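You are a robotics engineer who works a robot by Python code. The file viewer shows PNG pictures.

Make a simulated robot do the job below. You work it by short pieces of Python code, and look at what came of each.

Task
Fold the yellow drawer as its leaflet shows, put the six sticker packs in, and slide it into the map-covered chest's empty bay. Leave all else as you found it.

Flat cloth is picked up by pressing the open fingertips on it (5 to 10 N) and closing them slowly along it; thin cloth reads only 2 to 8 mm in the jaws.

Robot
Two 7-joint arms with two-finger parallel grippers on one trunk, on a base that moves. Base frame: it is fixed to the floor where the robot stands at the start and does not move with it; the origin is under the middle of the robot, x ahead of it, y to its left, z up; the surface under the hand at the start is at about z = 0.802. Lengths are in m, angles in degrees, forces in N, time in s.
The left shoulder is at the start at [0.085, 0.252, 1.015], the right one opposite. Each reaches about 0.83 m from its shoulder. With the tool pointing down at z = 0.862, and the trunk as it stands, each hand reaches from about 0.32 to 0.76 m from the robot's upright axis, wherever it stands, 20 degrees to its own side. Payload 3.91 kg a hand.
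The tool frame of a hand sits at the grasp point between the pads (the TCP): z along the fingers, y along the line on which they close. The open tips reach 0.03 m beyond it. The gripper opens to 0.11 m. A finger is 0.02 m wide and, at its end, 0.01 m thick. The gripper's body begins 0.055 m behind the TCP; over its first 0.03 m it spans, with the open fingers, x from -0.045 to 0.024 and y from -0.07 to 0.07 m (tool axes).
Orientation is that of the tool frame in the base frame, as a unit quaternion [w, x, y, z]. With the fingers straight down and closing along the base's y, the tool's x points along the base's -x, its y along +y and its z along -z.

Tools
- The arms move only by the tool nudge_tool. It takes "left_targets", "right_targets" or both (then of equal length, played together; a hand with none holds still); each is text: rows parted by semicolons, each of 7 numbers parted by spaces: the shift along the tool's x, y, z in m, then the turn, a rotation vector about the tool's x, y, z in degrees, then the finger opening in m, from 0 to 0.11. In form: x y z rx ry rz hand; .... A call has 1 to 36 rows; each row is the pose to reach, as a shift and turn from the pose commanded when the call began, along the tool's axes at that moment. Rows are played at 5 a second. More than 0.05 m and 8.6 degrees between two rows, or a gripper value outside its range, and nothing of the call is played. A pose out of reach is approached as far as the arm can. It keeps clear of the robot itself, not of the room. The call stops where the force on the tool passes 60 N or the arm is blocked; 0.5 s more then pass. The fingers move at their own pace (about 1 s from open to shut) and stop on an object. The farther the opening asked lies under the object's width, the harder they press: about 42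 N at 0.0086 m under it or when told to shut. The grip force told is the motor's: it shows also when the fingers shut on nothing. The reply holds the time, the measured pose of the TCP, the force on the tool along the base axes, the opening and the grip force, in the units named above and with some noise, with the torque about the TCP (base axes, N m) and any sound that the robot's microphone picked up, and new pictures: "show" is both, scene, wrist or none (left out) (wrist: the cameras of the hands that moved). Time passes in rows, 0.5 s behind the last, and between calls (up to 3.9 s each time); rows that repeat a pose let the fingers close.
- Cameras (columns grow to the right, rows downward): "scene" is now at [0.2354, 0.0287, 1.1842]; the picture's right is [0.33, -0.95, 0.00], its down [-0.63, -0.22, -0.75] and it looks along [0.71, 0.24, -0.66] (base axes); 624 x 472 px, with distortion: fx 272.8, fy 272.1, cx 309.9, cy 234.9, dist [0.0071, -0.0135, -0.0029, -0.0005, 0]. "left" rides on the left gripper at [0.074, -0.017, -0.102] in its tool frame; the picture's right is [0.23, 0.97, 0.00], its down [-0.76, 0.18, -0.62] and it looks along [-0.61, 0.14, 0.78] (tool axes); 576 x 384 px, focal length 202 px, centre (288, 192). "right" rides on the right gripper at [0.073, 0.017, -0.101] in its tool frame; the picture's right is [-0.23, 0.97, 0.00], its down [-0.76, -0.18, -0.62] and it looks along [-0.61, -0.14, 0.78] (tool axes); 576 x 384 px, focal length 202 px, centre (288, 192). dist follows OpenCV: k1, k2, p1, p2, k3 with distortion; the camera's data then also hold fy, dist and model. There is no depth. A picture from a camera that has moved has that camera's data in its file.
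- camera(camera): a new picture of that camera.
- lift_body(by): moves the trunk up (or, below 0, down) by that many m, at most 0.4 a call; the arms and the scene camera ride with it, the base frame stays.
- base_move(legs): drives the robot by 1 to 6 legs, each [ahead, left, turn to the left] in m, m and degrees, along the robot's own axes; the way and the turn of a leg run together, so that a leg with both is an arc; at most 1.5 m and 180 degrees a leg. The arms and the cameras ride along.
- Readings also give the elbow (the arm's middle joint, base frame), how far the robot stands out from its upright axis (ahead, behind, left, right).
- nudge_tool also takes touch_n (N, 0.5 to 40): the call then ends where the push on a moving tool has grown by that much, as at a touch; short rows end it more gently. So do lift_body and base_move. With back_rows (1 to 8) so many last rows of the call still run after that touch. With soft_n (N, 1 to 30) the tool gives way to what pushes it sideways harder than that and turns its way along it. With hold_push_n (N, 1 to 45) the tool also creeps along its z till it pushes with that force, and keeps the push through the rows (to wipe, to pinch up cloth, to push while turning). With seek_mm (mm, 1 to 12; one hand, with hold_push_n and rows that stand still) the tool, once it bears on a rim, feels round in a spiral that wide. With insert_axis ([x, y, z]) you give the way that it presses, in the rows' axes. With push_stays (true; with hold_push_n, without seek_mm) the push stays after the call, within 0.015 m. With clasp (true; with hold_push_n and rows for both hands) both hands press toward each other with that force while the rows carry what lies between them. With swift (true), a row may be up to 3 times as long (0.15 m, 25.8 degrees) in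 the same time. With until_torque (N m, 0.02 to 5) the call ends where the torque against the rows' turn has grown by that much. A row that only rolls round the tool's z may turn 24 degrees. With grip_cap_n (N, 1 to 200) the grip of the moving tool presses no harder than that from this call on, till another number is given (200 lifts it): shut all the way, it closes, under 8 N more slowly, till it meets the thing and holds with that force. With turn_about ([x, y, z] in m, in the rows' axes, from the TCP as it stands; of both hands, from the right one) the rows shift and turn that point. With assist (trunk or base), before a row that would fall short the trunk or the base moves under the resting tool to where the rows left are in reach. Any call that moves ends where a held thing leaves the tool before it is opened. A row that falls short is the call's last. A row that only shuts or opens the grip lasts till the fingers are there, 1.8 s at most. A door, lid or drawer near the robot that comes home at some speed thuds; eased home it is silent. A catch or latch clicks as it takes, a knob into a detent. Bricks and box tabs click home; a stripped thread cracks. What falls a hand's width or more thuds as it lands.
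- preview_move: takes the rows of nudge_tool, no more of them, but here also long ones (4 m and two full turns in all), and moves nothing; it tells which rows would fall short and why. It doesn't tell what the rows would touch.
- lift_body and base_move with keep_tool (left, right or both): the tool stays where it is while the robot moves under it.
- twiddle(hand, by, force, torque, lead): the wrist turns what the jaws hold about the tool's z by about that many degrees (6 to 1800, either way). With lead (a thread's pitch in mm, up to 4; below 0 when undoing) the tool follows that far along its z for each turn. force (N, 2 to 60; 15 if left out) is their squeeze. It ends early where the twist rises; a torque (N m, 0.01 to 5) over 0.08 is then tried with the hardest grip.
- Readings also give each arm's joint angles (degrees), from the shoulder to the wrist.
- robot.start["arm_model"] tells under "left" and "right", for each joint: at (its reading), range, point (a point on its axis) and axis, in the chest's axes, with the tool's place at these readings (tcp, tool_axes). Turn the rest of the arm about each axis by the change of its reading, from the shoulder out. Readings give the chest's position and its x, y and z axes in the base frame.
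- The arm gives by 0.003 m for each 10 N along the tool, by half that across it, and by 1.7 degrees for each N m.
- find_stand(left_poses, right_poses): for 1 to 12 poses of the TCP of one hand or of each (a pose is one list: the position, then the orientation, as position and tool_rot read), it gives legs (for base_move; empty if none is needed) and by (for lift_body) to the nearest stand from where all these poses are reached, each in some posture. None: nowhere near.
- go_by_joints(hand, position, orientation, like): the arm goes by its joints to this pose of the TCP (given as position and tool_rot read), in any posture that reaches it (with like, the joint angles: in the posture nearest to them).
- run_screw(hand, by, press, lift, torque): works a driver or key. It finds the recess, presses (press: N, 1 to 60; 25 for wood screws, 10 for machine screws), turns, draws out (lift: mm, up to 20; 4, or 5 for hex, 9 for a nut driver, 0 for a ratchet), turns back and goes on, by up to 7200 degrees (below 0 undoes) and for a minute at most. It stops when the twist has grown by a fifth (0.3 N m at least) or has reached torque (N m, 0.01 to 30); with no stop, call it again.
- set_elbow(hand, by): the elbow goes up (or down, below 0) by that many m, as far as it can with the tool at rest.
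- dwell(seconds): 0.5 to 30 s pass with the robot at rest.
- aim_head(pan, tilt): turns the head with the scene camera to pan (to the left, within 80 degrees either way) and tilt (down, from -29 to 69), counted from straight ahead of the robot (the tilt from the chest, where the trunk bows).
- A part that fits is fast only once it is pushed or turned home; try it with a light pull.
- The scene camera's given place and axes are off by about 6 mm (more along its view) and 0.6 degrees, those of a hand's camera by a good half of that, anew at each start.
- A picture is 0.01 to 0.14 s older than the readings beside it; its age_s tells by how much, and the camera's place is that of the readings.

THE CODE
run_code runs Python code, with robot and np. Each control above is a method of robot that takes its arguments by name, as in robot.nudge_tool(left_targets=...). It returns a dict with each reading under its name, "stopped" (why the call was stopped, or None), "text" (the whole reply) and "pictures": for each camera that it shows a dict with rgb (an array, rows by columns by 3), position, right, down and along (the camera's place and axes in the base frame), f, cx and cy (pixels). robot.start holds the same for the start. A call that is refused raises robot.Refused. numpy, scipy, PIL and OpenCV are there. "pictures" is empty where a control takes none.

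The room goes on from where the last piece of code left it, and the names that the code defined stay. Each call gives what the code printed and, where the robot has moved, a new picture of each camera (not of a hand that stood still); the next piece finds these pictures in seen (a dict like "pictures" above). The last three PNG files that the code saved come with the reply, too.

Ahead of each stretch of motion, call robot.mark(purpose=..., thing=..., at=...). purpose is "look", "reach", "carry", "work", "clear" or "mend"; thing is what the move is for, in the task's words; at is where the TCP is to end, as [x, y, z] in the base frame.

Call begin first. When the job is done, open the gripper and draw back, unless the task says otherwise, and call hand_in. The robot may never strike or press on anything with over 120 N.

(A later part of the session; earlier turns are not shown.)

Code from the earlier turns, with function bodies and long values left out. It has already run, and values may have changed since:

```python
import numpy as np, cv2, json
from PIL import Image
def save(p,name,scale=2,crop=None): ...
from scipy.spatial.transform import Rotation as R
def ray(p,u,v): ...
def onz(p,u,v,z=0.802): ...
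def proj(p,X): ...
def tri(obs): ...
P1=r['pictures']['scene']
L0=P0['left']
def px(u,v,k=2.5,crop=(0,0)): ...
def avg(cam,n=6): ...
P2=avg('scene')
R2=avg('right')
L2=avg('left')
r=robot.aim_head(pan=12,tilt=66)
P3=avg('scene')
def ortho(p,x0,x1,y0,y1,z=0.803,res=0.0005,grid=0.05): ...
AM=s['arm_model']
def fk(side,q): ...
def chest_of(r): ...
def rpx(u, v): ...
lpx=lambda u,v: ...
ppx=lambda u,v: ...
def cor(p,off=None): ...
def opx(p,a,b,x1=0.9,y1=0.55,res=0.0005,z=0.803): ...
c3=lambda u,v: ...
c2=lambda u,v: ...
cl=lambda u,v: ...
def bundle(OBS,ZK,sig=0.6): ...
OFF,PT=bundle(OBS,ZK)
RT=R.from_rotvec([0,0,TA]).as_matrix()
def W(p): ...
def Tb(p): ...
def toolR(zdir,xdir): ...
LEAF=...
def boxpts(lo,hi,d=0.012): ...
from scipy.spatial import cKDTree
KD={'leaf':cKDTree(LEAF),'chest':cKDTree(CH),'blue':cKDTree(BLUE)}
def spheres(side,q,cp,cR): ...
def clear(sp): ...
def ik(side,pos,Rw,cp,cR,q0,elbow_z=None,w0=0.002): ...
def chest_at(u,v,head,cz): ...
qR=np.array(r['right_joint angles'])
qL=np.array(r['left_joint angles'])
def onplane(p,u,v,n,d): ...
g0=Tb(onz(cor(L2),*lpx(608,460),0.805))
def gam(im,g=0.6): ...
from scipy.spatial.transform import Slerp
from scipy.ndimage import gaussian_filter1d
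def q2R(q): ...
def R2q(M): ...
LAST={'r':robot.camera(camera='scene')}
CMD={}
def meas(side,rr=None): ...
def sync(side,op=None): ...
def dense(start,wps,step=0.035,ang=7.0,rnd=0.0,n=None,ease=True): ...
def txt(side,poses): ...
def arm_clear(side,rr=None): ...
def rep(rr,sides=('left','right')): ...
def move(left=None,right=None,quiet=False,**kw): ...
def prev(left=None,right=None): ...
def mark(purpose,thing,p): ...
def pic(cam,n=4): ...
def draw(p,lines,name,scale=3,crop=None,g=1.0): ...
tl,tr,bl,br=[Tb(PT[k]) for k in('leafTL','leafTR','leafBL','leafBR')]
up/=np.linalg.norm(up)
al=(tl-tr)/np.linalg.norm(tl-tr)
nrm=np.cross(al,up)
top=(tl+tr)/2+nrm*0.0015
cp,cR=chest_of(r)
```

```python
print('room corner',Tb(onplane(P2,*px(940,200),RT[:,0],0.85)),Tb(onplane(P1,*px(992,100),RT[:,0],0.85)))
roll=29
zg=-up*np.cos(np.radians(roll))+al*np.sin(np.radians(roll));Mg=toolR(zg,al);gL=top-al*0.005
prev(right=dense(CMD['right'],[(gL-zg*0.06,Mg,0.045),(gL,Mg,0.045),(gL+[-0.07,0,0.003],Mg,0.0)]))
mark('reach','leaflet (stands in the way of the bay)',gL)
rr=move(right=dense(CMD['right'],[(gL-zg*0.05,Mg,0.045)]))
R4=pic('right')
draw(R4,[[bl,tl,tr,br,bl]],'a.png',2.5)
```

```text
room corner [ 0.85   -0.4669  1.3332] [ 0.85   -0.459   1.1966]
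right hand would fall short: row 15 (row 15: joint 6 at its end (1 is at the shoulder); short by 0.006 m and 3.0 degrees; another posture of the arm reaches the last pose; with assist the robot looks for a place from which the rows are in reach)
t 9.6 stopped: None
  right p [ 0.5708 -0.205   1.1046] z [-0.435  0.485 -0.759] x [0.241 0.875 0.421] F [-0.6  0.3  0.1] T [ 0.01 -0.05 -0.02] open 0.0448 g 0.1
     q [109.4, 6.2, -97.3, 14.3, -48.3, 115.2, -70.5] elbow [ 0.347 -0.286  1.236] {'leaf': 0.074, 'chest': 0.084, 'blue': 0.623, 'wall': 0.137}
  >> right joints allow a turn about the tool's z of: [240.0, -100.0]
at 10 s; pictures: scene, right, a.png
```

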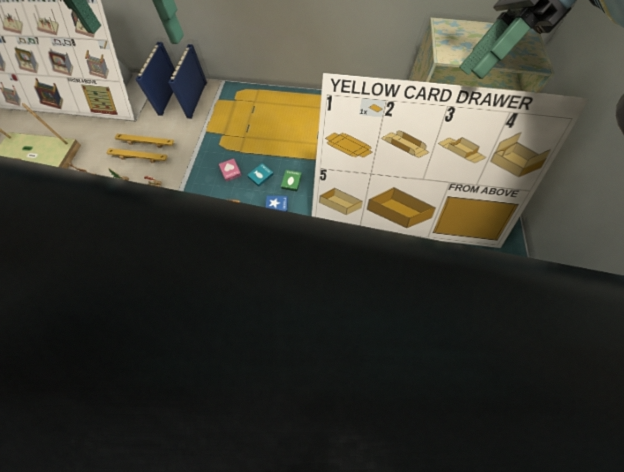

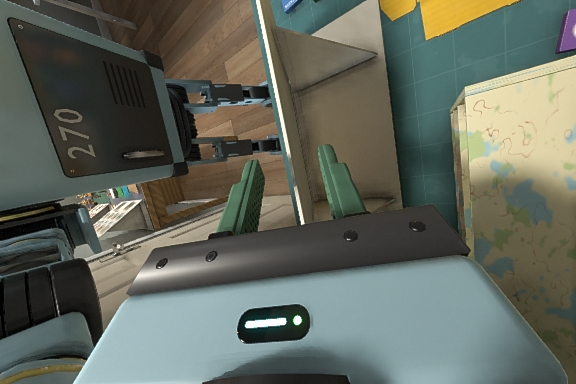

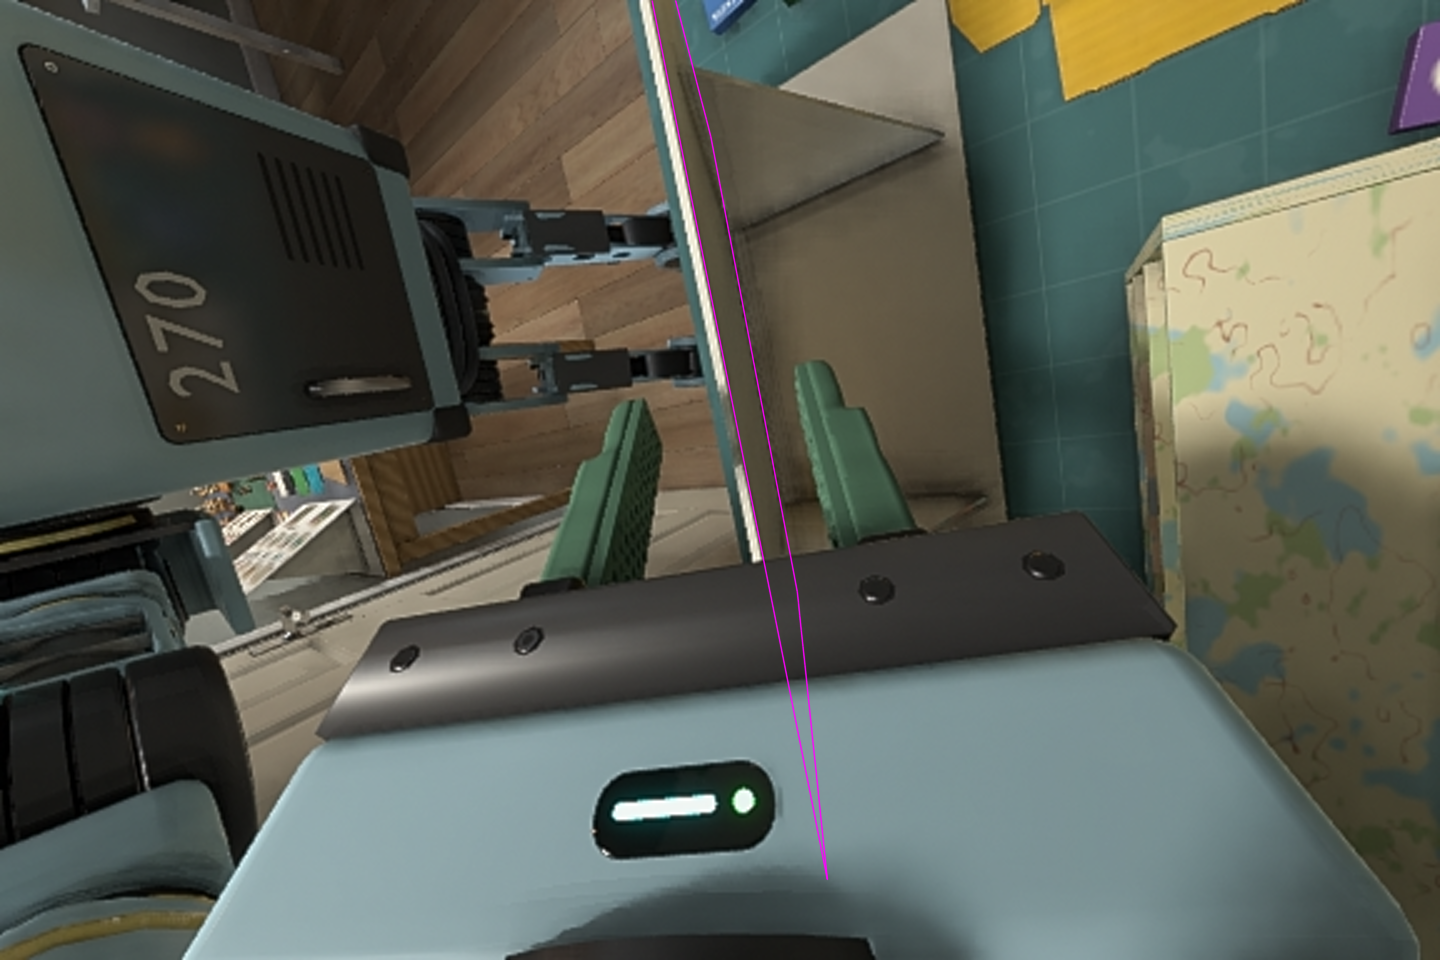

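```python
roll=35
zg=-up*np.cos(np.radians(roll))+al*np.sin(np.radians(roll));Mg=toolR(zg,al);gL=top-al*0.005-nrm*0.003+up*0.001
ps=dense(CMD['right'],[(gL,Mg,0.03)],step=0.02)+[(gL,Mg,0.0)]
prev(right=ps+dense((gL,Mg,0),[(gL+[-0.07,0,0.002],Mg,0)]))
rr=move(right=ps)
```

```text
every row is in reach
t 11.5 stopped: None
  right p [ 0.5473 -0.1825  1.0662] z [-0.414  0.567 -0.713] x [0.284 0.824 0.49 ] F [ 0.8 -0.5 -0.6] T [-0.05 -0.12 -0.07] open 0.003 g 42.0
     q [105.7, 20.4, -93.6, 45.2, -44.6, 98.9, -57.9] elbow [ 0.327 -0.366  1.219] {'leaf': 0.025, 'chest': 0.055, 'blue': 0.599, 'wall': 0.164}
  >> right joints allow a turn about the tool's z of: [250.0, -120.0]
at 12 s; pictures: scene, right
```

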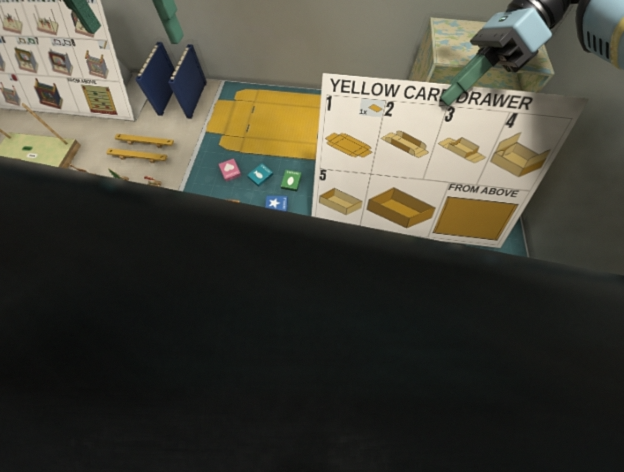

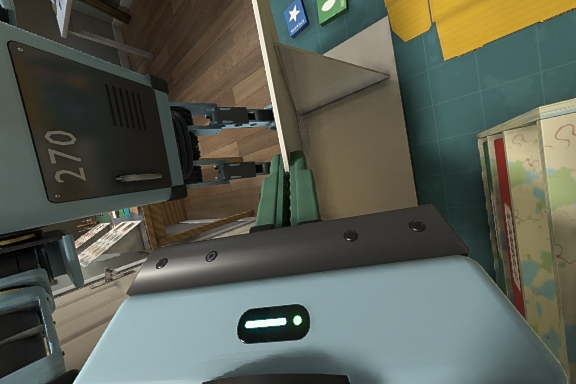

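```python
R5=pic('right')
gL2=gL+[-0.07,0,0]
mark('carry','leaflet (out of the way of the bay)',gL2)
ps=dense(CMD['right'],[(gL+[-0.008,0,0.002],Mg,0),(gL2+[0.008,0,0.002],Mg,0),(gL2,Mg,0)],step=0.012,ease=False)
rr=move(right=ps,touch_n=12)
```

```text
t 14.2 stopped: stopped in row 4 (right hand): the arm was blocked (forearm on something outside); the commanded pose is now the measured one
  right p [ 0.5067 -0.1658  1.0667] z [-0.418  0.562 -0.714] x [0.263 0.827 0.497] F [ 4.2 -1.2  4.5] T [-0.39  0.06  0.24] open 0.003 g 42.0
     q [105.6, 28.1, -92.6, 64.0, -44.9, 91.8, -50.9] elbow [ 0.311 -0.409  1.219] {'leaf': 0.007, 'chest': 0.083, 'blue': 0.587, 'wall': 0.204}
  >> right joints allow a turn about the tool's z of: [240.0, -130.0]
  >> the right forearm leant on something, up to 66 N
  >> hardest press of base, trunk or arm so far: 64 N
  >> stops so far: 1
  >> stopped in row 4 (right hand): the arm was blocked (forearm on something outside); the commanded pose is now the measured one
at 14 s; hardest press of base, trunk or arm so far: 64 N; pictures: scene, right
```

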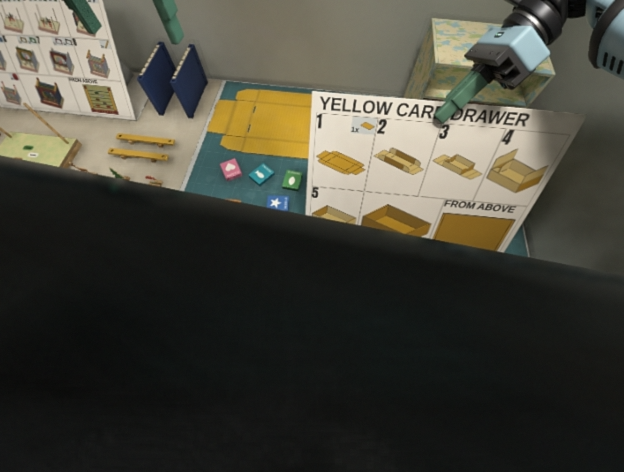

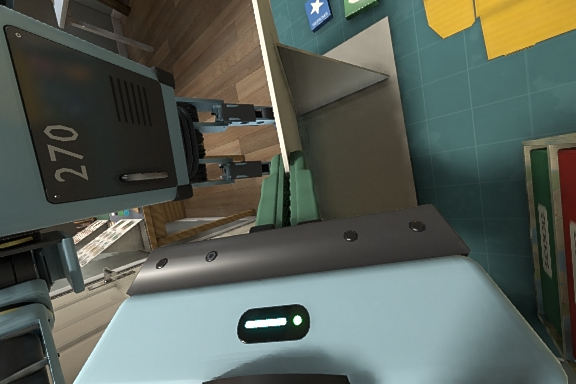

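```python
def clear(sp):
    d={k:(kd.query(sp[:,:3])[0]-sp[:,3]).min() for k,kd in KD.items()}
    d['wall']=(0.84-(sp[:,:3]@RT[:,0]+sp[:,3])).min();d['side']=((sp[:,:3]@RT[:,1]-sp[:,3])+0.458).min();d['table']=(sp[:,2]-sp[:,3]-0.802).min()
    return {k:round(float(v),3) for k,v in d.items()}
def step_ik(side,q,pos,Rw,cp,cR):
    rg=np.array(AM[side]['range']);pt=cR.T@(pos-cp);Rc=cR.T@Rw;q=np.array(q,float)
    for it in range(40):
        t,Rt,pts,axs=fk(side,q);e=np.r_[pt-t,R.from_matrix(Rc@Rt.T).as_rotvec()*0.2]
        if np.linalg.norm(e)<1e-4: break
        J=np.r_[np.cross(axs,t-pts).T,axs.T*0.2];free=np.ones(7,bool)
        for k in range(3):
            Jf=J*free;dq=Jf.T@np.linalg.solve(Jf@Jf.T+1e-4*np.eye(6),e)
            bad=((q<=rg[:,0])&(dq<0))|((q>=rg[:,1])&(dq>0))
            if not bad.any(): break
            free&=~bad
        dq=np.degrees(dq);dq*=min(1,4/np.abs(dq).max());q=np.clip(q+dq,rg[:,0],rg[:,1])
    return q,np.linalg.norm(e)
def predict(side,poses,q=None,ch=None,verbose=True):
    cp,cR=ch or chest_of(LAST['r']);q=LAST['r'][side+'_joint angles'] if q is None else q;mn={};emax=0;sps=[]
    for p,M,o in poses:
        q,e=step_ik(side,q,W(p),RT@M,cp,cR);emax=max(e,emax);sp=spheres(side,q,cp,cR);sps.append(sp)
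        for k,v in clear(sp).items(): mn[k]=min(v,mn.get(k,9))
    if verbose: print('pred',side,q.round(),'elbow',Tb(cp+cR@fk(side,q)[2][3]).round(3),'err',round(emax,4),mn)
    return q,sps,mn
print(arm_clear('right'))
cp,cR=chest_of(rr)
predict('right',dense((gL,Mg,0),[(*meas('right'),0)]),q=[105.7, 20.4, -93.6, 45.2, -44.6, 98.9, -57.9])
for ez in(1.26,1.28,1.30):
    q,e=ik('right',W(meas('right')[0]),RT@meas('right')[1],cp,cR,np.array(rr['right_joint angles']),ez)
    print(ez,q.round(),clear(spheres('right',q,cp,cR)));predict('right',dense(CMD['right'],[(gL2,Mg,0),(gL2-zg*0.05,Mg,0)]),q=q)
```

```text
{'leaf': 0.007, 'chest': 0.083, 'blue': 0.587, 'wall': 0.204, 'side': -0.008, 'table': 0.262}
pred right [106.  28. -93.  64. -44.  92. -51.] elbow [ 0.308 -0.405  1.219] err 0.0001 {'leaf': 0.006, 'chest': 0.067, 'blue': 0.587, 'wall': 0.184, 'side': -0.007, 'table': 0.261}
1.26 [ 115.   26. -112.   64.  -30.   86.  -59.] {'leaf': 0.006, 'chest': 0.082, 'blue': 0.587, 'wall': 0.204, 'side': 0.001, 'table': 0.261}
pred right [ 119.   32. -112.   67.  -30.   90.  -58.] elbow [ 0.29  -0.428  1.278] err 0.0 {'leaf': -0.001, 'chest': 0.09, 'blue': 0.594, 'wall': 0.214, 'side': -0.034, 'table': 0.261}
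1.28 [ 120.   24. -121.   64.  -23.   84.  -63.] {'leaf': 0.006, 'chest': 0.082, 'blue': 0.587, 'wall': 0.204, 'side': 0.01, 'table': 0.261}
pred right [ 124.   30. -122.   67.  -22.   88.  -62.] elbow [ 0.29  -0.419  1.299] err 0.0 {'leaf': -0.001, 'chest': 0.09, 'blue': 0.594, 'wall': 0.214, 'side': -0.024, 'table': 0.261}
1.3 [ 124.   21. -131.   64.  -14.   82.  -68.] {'leaf': 0.006, 'chest': 0.082, 'blue': 0.587, 'wall': 0.204, 'side': 0.022, 'table': 0.261}
pred right [ 128.   27. -132.   67.  -14.   86.  -67.] elbow [ 0.291 -0.406  1.32 ] err 0.0 {'leaf': -0.001, 'chest': 0.09, 'blue': 0.594, 'wall': 0.214, 'side': -0.009, 'table': 0.261}
at 14 s; hardest press of base, trunk or arm so far: 64 N; pictures: none, as the robot has not moved
```

```python
mark('mend','right elbow away from the side wall',meas('right')[0])
rr=robot.set_elbow(hand='right',by=0.10);LAST['r']=rr;rep(rr,['right']);sync('right',0.0)
p0=meas('right')[0]
for d in([-0.025,0,0],[-0.025,-0.008,0]):
    g=p0+d;g[2]=gL[2]
    predict('right',dense(CMD['right'],[(g,Mg,0),(g+up*0.05,Mg,0.04)]))
```

```text
t 15.0 stopped: stopped (right hand): the arm was blocked; the commanded pose is now the measured one
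  right p [ 0.5081 -0.1624  1.0668] z [-0.423  0.562 -0.711] x [0.265 0.827 0.496] F [ 0.6 -0.3 -1. ] T [-0.3  -0.09  0.1 ] open 0.003 g 42.3
     q [106.1, 27.6, -93.5, 63.9, -44.1, 91.4, -50.9] elbow [ 0.31  -0.405  1.217] {'leaf': 0.008, 'chest': 0.081, 'blue': 0.584, 'wall': 0.202, 'side': -0.007, 'table': 0.262}
  >> right hand out of reach, approached as far as the arm can: row 1
  >> the right forearm leant on something, up to 25 N
  >> hardest press of base, trunk or arm so far: 64 N
  >> stops so far: 2
  >> stopped (right hand): the arm was blocked; the commanded pose is now the measured one
pred right [110.  28. -92.  65. -42.  93. -47.] elbow [ 0.31  -0.408  1.24 ] err 0.0001 {'leaf': 0.001, 'chest': 0.089, 'blue': 0.585, 'wall': 0.204, 'side': -0.03, 'table': 0.26}
pred right [110.  29. -92.  65. -42.  94. -48.] elbow [ 0.308 -0.412  1.239] err 0.0 {'leaf': 0.001, 'chest': 0.089, 'blue': 0.588, 'wall': 0.204, 'side': -0.034, 'table': 0.26}
at 15 s; hardest press of base, trunk or arm so far: 64 N; pictures: scene, right
```

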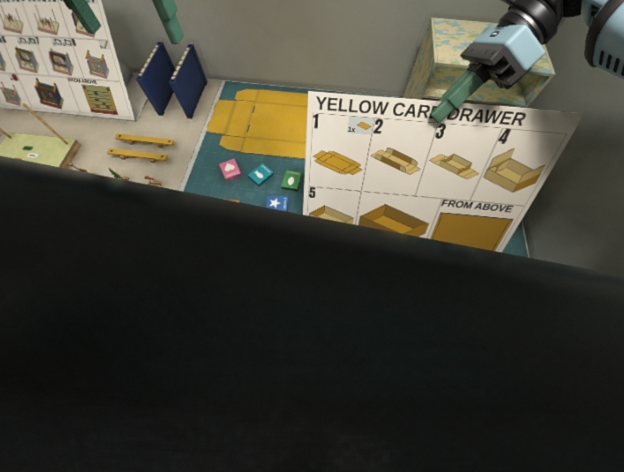

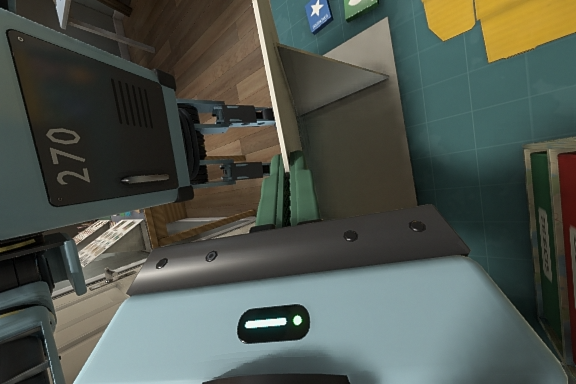

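```python
cp0,cR0=chest_of(LAST['r']);q=np.array(LAST['r']['right_joint angles']);p0,M0=meas('right')
for dv in np.arange(0.02,0.21,0.02):
    q,e=step_ik('right',q,W(p0),RT@M0,cp0+W([0,dv,0]),cR0)
    print(round(dv,2),q.round(),round(e,4),clear(spheres('right',q,cp0+W([0,dv,0]),cR0))['side'])
    if abs(dv-0.12)<1e-6 or abs(dv-0.16)<1e-6 or abs(dv-0.2)<1e-6:
        g=gL+[-0.07,-0.005,0]
        predict('right',dense((p0,M0,0),[(g,Mg,0),(g+up*0.05,Mg,0.04)]),q=q,ch=(cp0+W([0,dv,0]),cR0))
print(LAST['r']['robot x, y, heading'],LAST['r']['stands out'])
```

```text
0.02 [106.  29. -94.  63. -44.  93. -52.] 0.0 0.004
0.04 [106.  31. -94.  63. -44.  94. -54.] 0.0 0.015
0.06 [106.  33. -94.  62. -45.  96. -56.] 0.0 0.027
0.08 [106.  34. -94.  61. -45.  98. -58.] 0.0 0.041
0.1 [106.  35. -94.  59. -45. 100. -60.] 0.0 0.055
0.12 [106.  36. -94.  57. -45. 102. -62.] 0.0 0.07
pred right [110.  39. -93.  58. -44. 106. -60.] elbow [ 0.275 -0.342  1.239] err 0.0 {'leaf': -0.003, 'chest': 0.088, 'blue': 0.592, 'wall': 0.21, 'side': 0.034, 'table': 0.26}
0.14 [106.  37. -94.  55. -46. 104. -64.] 0.0 0.086
0.16 [106.  37. -95.  52. -46. 106. -67.] 0.0 0.104
pred right [110.  40. -94.  52. -45. 110. -65.] elbow [ 0.272 -0.306  1.239] err 0.0 {'leaf': -0.003, 'chest': 0.088, 'blue': 0.592, 'wall': 0.21, 'side': 0.068, 'table': 0.26}
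0.18 [106.  38. -95.  49. -47. 108. -70.] 0.0 0.12
0.2 [106.  38. -95.  45. -48. 110. -73.] 0.0 0.127
pred right [110.  40. -95.  44. -47. 115. -71.] elbow [ 0.273 -0.264  1.239] err 0.0001 {'leaf': -0.003, 'chest': 0.088, 'blue': 0.592, 'wall': 0.21, 'side': 0.098, 'table': 0.26}
[0.0029, 0.0027, 0.4] [0.669, 0.28, 0.584, 0.449]
at 15 s; hardest press of base, trunk or arm so far: 64 N; pictures: none, as the robot has not moved
```

```python
mark('mend','right elbow away from the side wall, hand stays on the leaflet',meas('right')[0])
rr=robot.base_move(legs=[[-0.012,0.18,0]],keep_tool='right');LAST['r']=rr;rep(rr);sync('right',0.0);sync('left')
print(rr['robot x, y, heading'],rr['chest position'])
g=gL+[-0.07,-0.005,0]
predict('right',dense(CMD['right'],[(g,Mg,0),(g+up*0.05,Mg,0.04)]));
```

```text
t 19.3 stopped: None
  left p [0.4804 0.4618 1.1767] z [-0.    -0.002 -1.   ] x [-0.997  0.076  0.   ] F [0.4 0.7 0.2] T [-0.02 -0.02  0.01] open 0.11 g 0.1
     q [106.6, 54.5, -64.7, 102.2, 96.1, -114.8, 49.2] elbow [0.288 0.666 1.236] {'leaf': 0.397, 'chest': 0.618, 'blue': 0.322, 'wall': 0.307, 'side': 0.839, 'table': 0.361}
  right p [ 0.5097 -0.162   1.0656] z [-0.421  0.563 -0.711] x [0.266 0.826 0.497] F [-0.  -0.1 -1.6] T [-0.24 -0.08  0.06] open 0.003 g 42.5
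     q [106.6, 38.5, -95.2, 50.3, -46.7, 107.6, -69.5] elbow [ 0.279 -0.277  1.22 ] {'leaf': 0.006, 'chest': 0.08, 'blue': 0.583, 'wall': 0.201, 'side': 0.119, 'table': 0.259}
  >> hardest press of base, trunk or arm so far: 64 N
  >> stops so far: 2
[-0.0141, 0.1738, 0.0] [0.0028, 0.1808, 1.2254]
pred right [111.  41. -95.  50. -46. 112. -68.] elbow [ 0.272 -0.288  1.238] err 0.0 {'leaf': -0.003, 'chest': 0.087, 'blue': 0.591, 'wall': 0.21, 'side': 0.085, 'table': 0.26}
at 19 s; hardest press of base, trunk or arm so far: 64 N; pictures: scene, left
```

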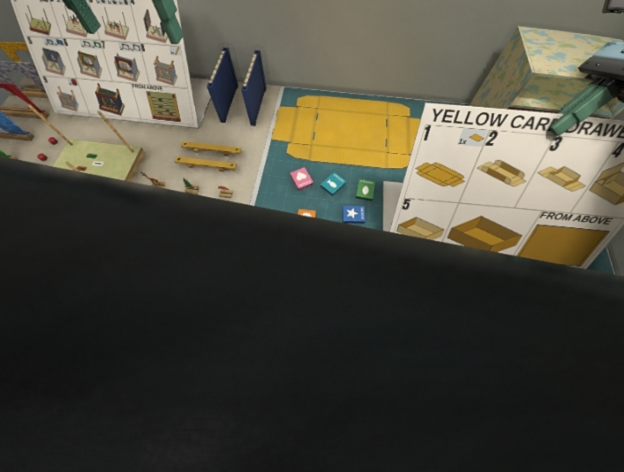

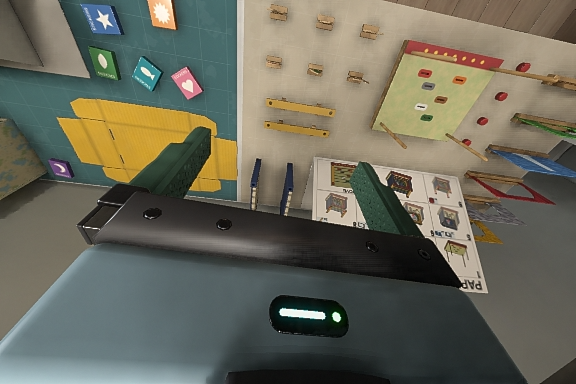

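```python
P6=pic('scene');L6=pic('left')
gL2=gL+[-0.07,-0.005,0]
mark('carry','leaflet (out of the way of the bay)',gL2)
p0=meas('right')[0]
ps=dense(CMD['right'],[(p0+[-0.004,-0.003,0.003],Mg,0),(gL2+[0.004,0.003,0.002],Mg,0),(gL2,Mg,0)],step=0.010,ease=False)
rr=move(right=ps)
MD=toolR([0,0,-1],[-1,0,0])
Mt=toolR([0.15,0,-1],[-1,0.3,0])
ps=[(gL2,Mg,0.03)]+dense((gL2,Mg,0.03),[(gL2+up*0.05,Mg,0.035),(np.array([0.52,-0.10,1.15]),toolR([-0.1,0.25,-1],[-0.5,1,0]),0.05),(np.array([0.52,0.02,1.15]),MD,0.06)],rnd=0.015)
predict('right',ps);prev(right=ps)
```

```text
t 20.5 stopped: None
  right p [ 0.4757 -0.1855  1.0693] z [-0.412  0.577 -0.705] x [0.283 0.816 0.504] F [-0.  -0.1 -2.4] T [-0.05 -0.17  0.01] open 0.003 g 42.0
     q [106.7, 47.1, -94.5, 60.8, -46.4, 105.7, -66.8] elbow [ 0.247 -0.315  1.219] {'leaf': -0.002, 'chest': 0.107, 'blue': 0.613, 'wall': 0.236, 'side': 0.083, 'table': 0.261}
  >> right joints allow a turn about the tool's z of: [250.0, -110.0]
  >> hardest press of base, trunk or arm so far: 64 N
  >> stops so far: 2
pred right [ 121.   24.  -91.   81.  -78.   97. -127.] elbow [ 0.313 -0.205  1.297] err 0.0 {'leaf': -0.002, 'chest': 0.106, 'blue': 0.429, 'wall': 0.212, 'side': 0.083, 'table': 0.26}
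every row is in reach
at 21 s; hardest press of base, trunk or arm so far: 64 N; pictures: scene, right
```

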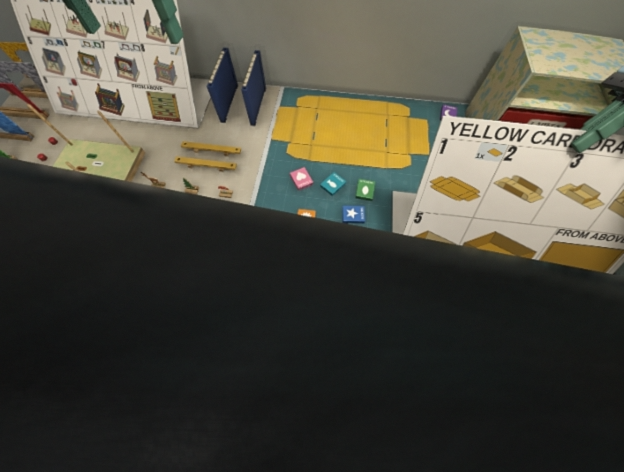

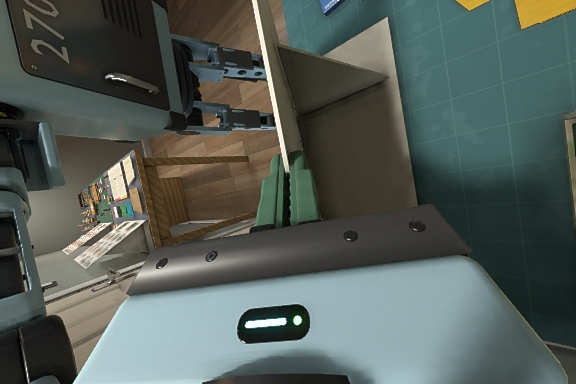

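```python
sync('right',0.0);p0,M0,_=CMD['right'];p1=p0+[0,0,-0.0032]
mark('clear','leaflet',[0.52,0.02,1.15])
ps=[(p1,Mg,0.0),(p1,Mg,0.03)]+dense((p1,Mg,0.03),[(p1+up*0.05,Mg,0.035),(np.array([0.52,-0.10,1.15]),toolR([-0.1,0.25,-1],[-0.5,1,0]),0.05),(np.array([0.52,0.02,1.15]),MD,0.06)],rnd=0.012)
rr=move(right=ps)
LEAF0=LEAF.copy();LEAF=LEAF0+W([-0.071,-0.003,0]);KD['leaf']=cKDTree(LEAF)
P7=pic('scene');R7=pic('right')
sh=np.array([-0.071,-0.003,0])
draw(P7,[[bl+sh,tl+sh,tr+sh,br+sh,bl+sh]],'a.png',2.5)
draw(R7,[[bl+sh,tl+sh,tr+sh,br+sh,bl+sh]],'b.png',2.5)
```

```text
t 25.7 stopped: None
  right p [0.5198 0.0203 1.1481] z [ 0.002 -0.008 -1.   ] x [-1.     0.002 -0.002] F [-0.5 -0.7  0.5] T [ 0.03 -0.02  0.03] open 0.0596 g 0.0
     q [121.0, 24.2, -91.1, 81.4, -78.0, 97.0, -126.5] elbow [ 0.316 -0.204  1.295] {'leaf': 0.128, 'chest': 0.249, 'blue': 0.427, 'wall': 0.27, 'side': 0.192, 'table': 0.372}
  >> right joints allow a turn about the tool's z of: [320.0, -40.0]
  >> hardest press of base, trunk or arm so far: 64 N
  >> stops so far: 2
at 26 s; hardest press of base, trunk or arm so far: 64 N; pictures: scene, right, a.png, b.png
```

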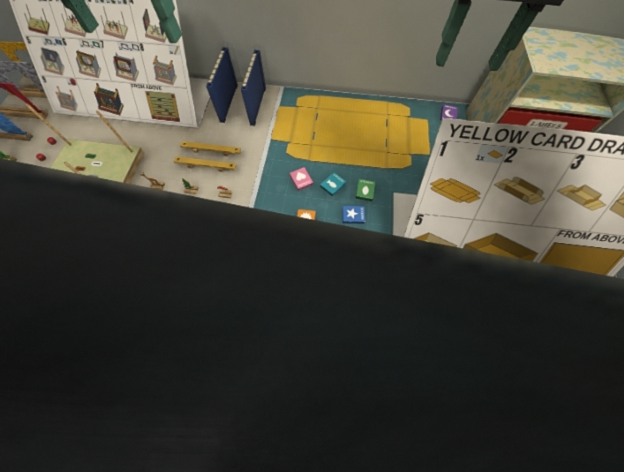

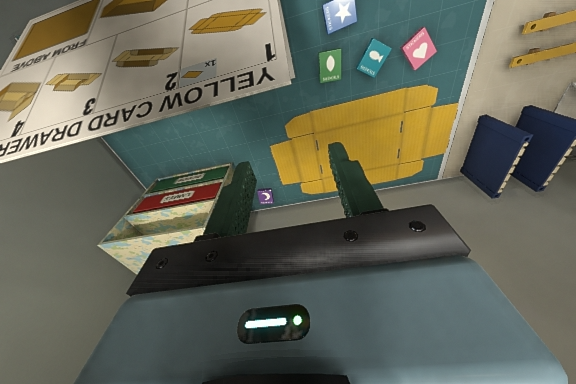

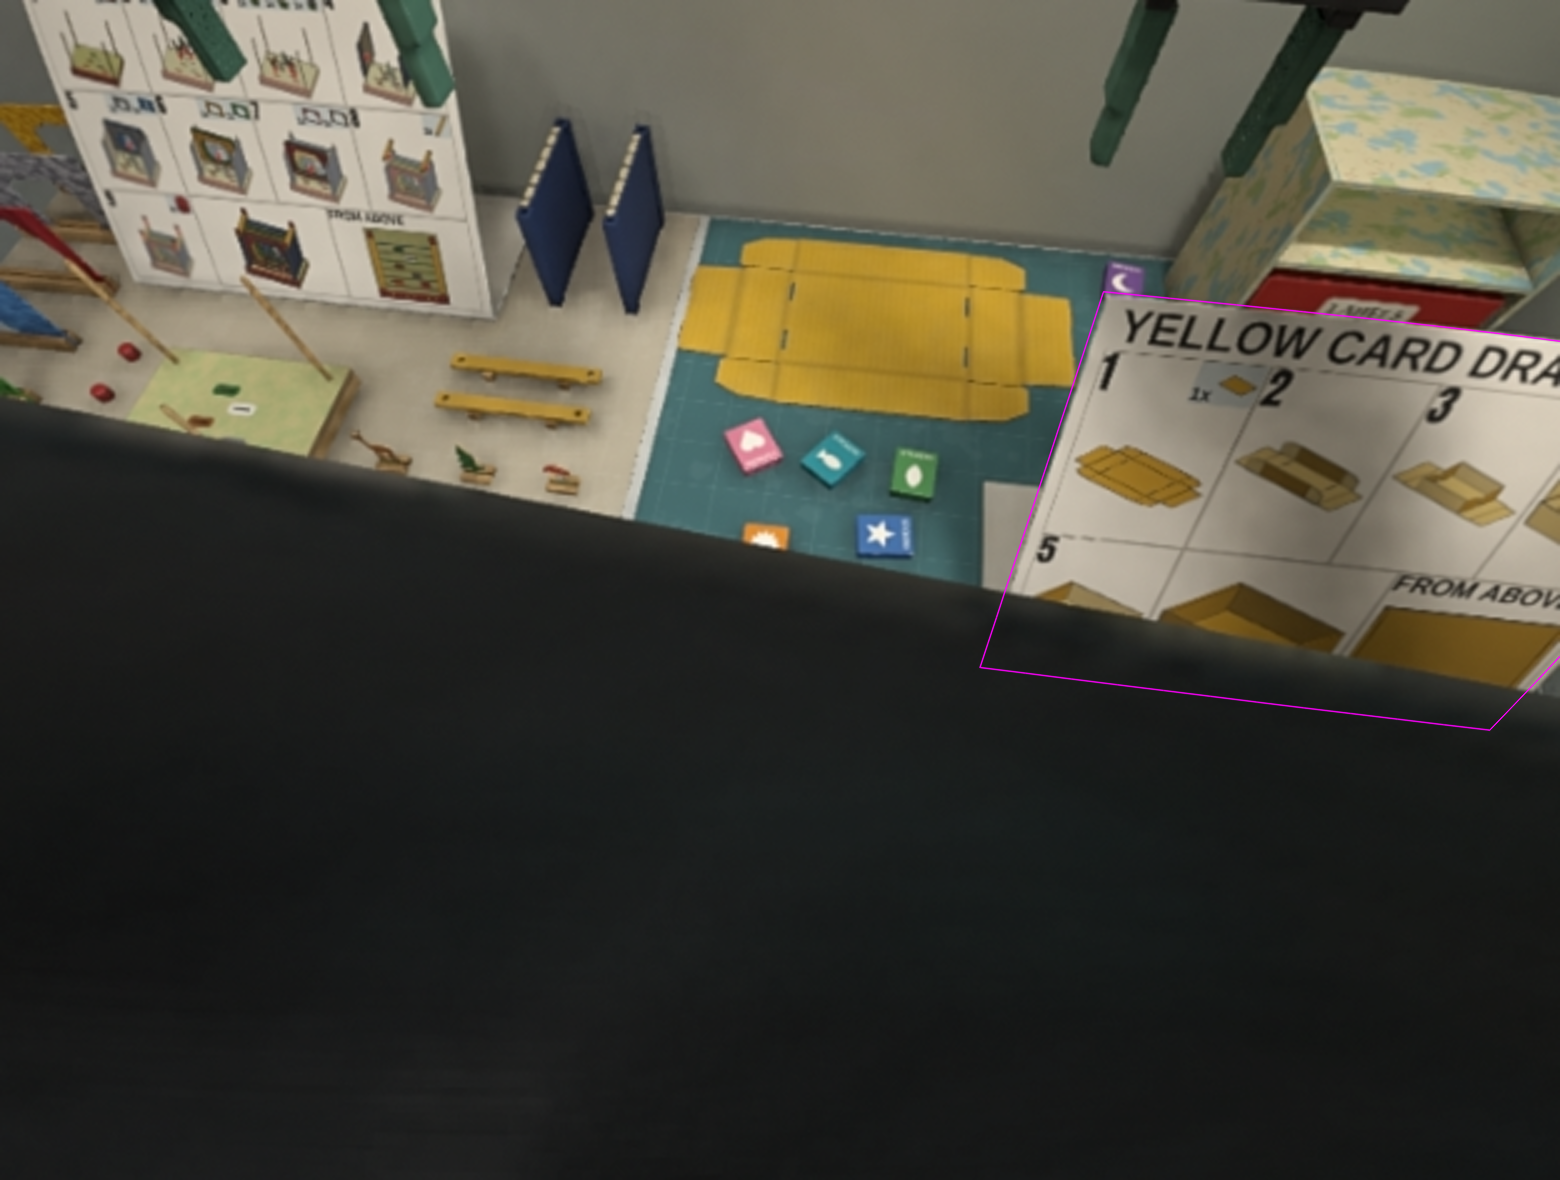

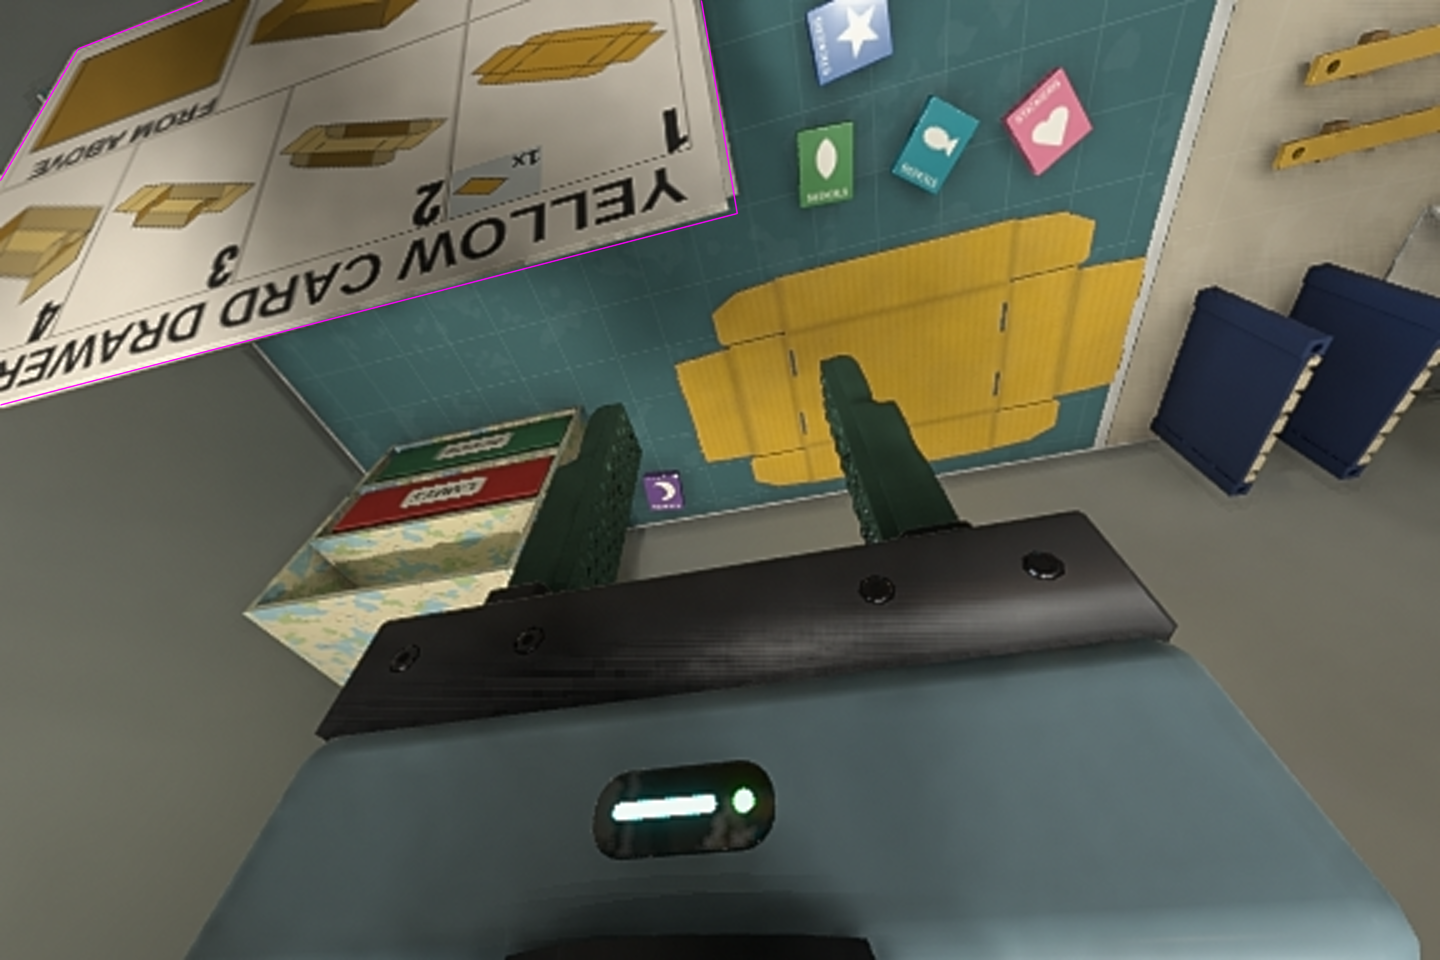

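```python
print('other leaflet BR',Tb(onz(cor(P7),*px(497,318),0.804)))
print('poles',Tb(tri([(cor(P7),*px(245,280)),(cor(P3),*px(55,259))])[0]),Tb(onz(cor(P7),*px(328,378),0.82)))
print('blue',Tb(onz(cor(P7),*px(632,312))),Tb(onz(cor(P7),*px(664,222))),Tb(tri([(cor(P7),*px(643,127)),(cor(P3),*px(475,112)),(cor(R7),*px(1243,494))])[0]))
mark('reach','yellow drawer blank',[0.70,0.09,1.15])
rr=robot.base_move(legs=[[0.188,0.027,4.6]]);LAST['r']=rr
rr=robot.aim_head(pan=-3,tilt=48);LAST['r']=rr;rep(rr);sync('left');sync('right')
print(rr['robot x, y, heading'],Tb(rr['chest position']),rr['chest axes'])
P8=pic('scene');R8=pic('right');L8=pic('left')
save(P8,'a.png',2.5)
```

```text
other leaflet BR [0.6524 0.5571 0.804 ]
poles [0.5344 0.6863 0.9449] [0.5363 0.6914 0.82  ]
blue [0.6831 0.4146 0.802 ] [0.8264 0.4082 0.802 ] [0.8222 0.4117 0.9142]
t 28.9 stopped: None
  left p [0.6474 0.5168 1.1776] z [-0.    -0.002 -1.   ] x [-1.     0.002  0.   ] F [-0.7 -0.7  0.2] T [-0.01  0.   -0.02] open 0.11 g 0.0
     q [107.1, 54.5, -64.4, 102.3, 96.3, -115.1, 49.3] elbow [0.446 0.707 1.232] {'leaf': 0.477, 'chest': 0.646, 'blue': 0.282, 'wall': 0.141, 'side': 0.895, 'table': 0.359}
  right p [0.7221 0.0795 1.1481] z [ 0.002 -0.008 -1.   ] x [-0.997 -0.072 -0.001] F [ 0.7 -0.9 -0.2] T [0.   0.01 0.01] open 0.0596 g 0.1
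     q [121.1, 24.2, -91.1, 81.4, -78.0, 97.0, -126.5] elbow [ 0.532 -0.164  1.295] {'leaf': 0.15, 'chest': 0.243, 'blue': 0.366, 'wall': 0.064, 'side': 0.237, 'table': 0.372}
  >> hardest press of base, trunk or arm so far: 64 N
  >> stops so far: 2
[0.1741, 0.216, 4.5] [0.2106 0.2007 1.2242] [[0.9551, 0.0751, -0.2865], [-0.0784, 0.9969, 0.0], [0.2856, 0.0224, 0.9581]]
at 29 s; hardest press of base, trunk or arm so far: 64 N; pictures: scene, right, left, a.png
```

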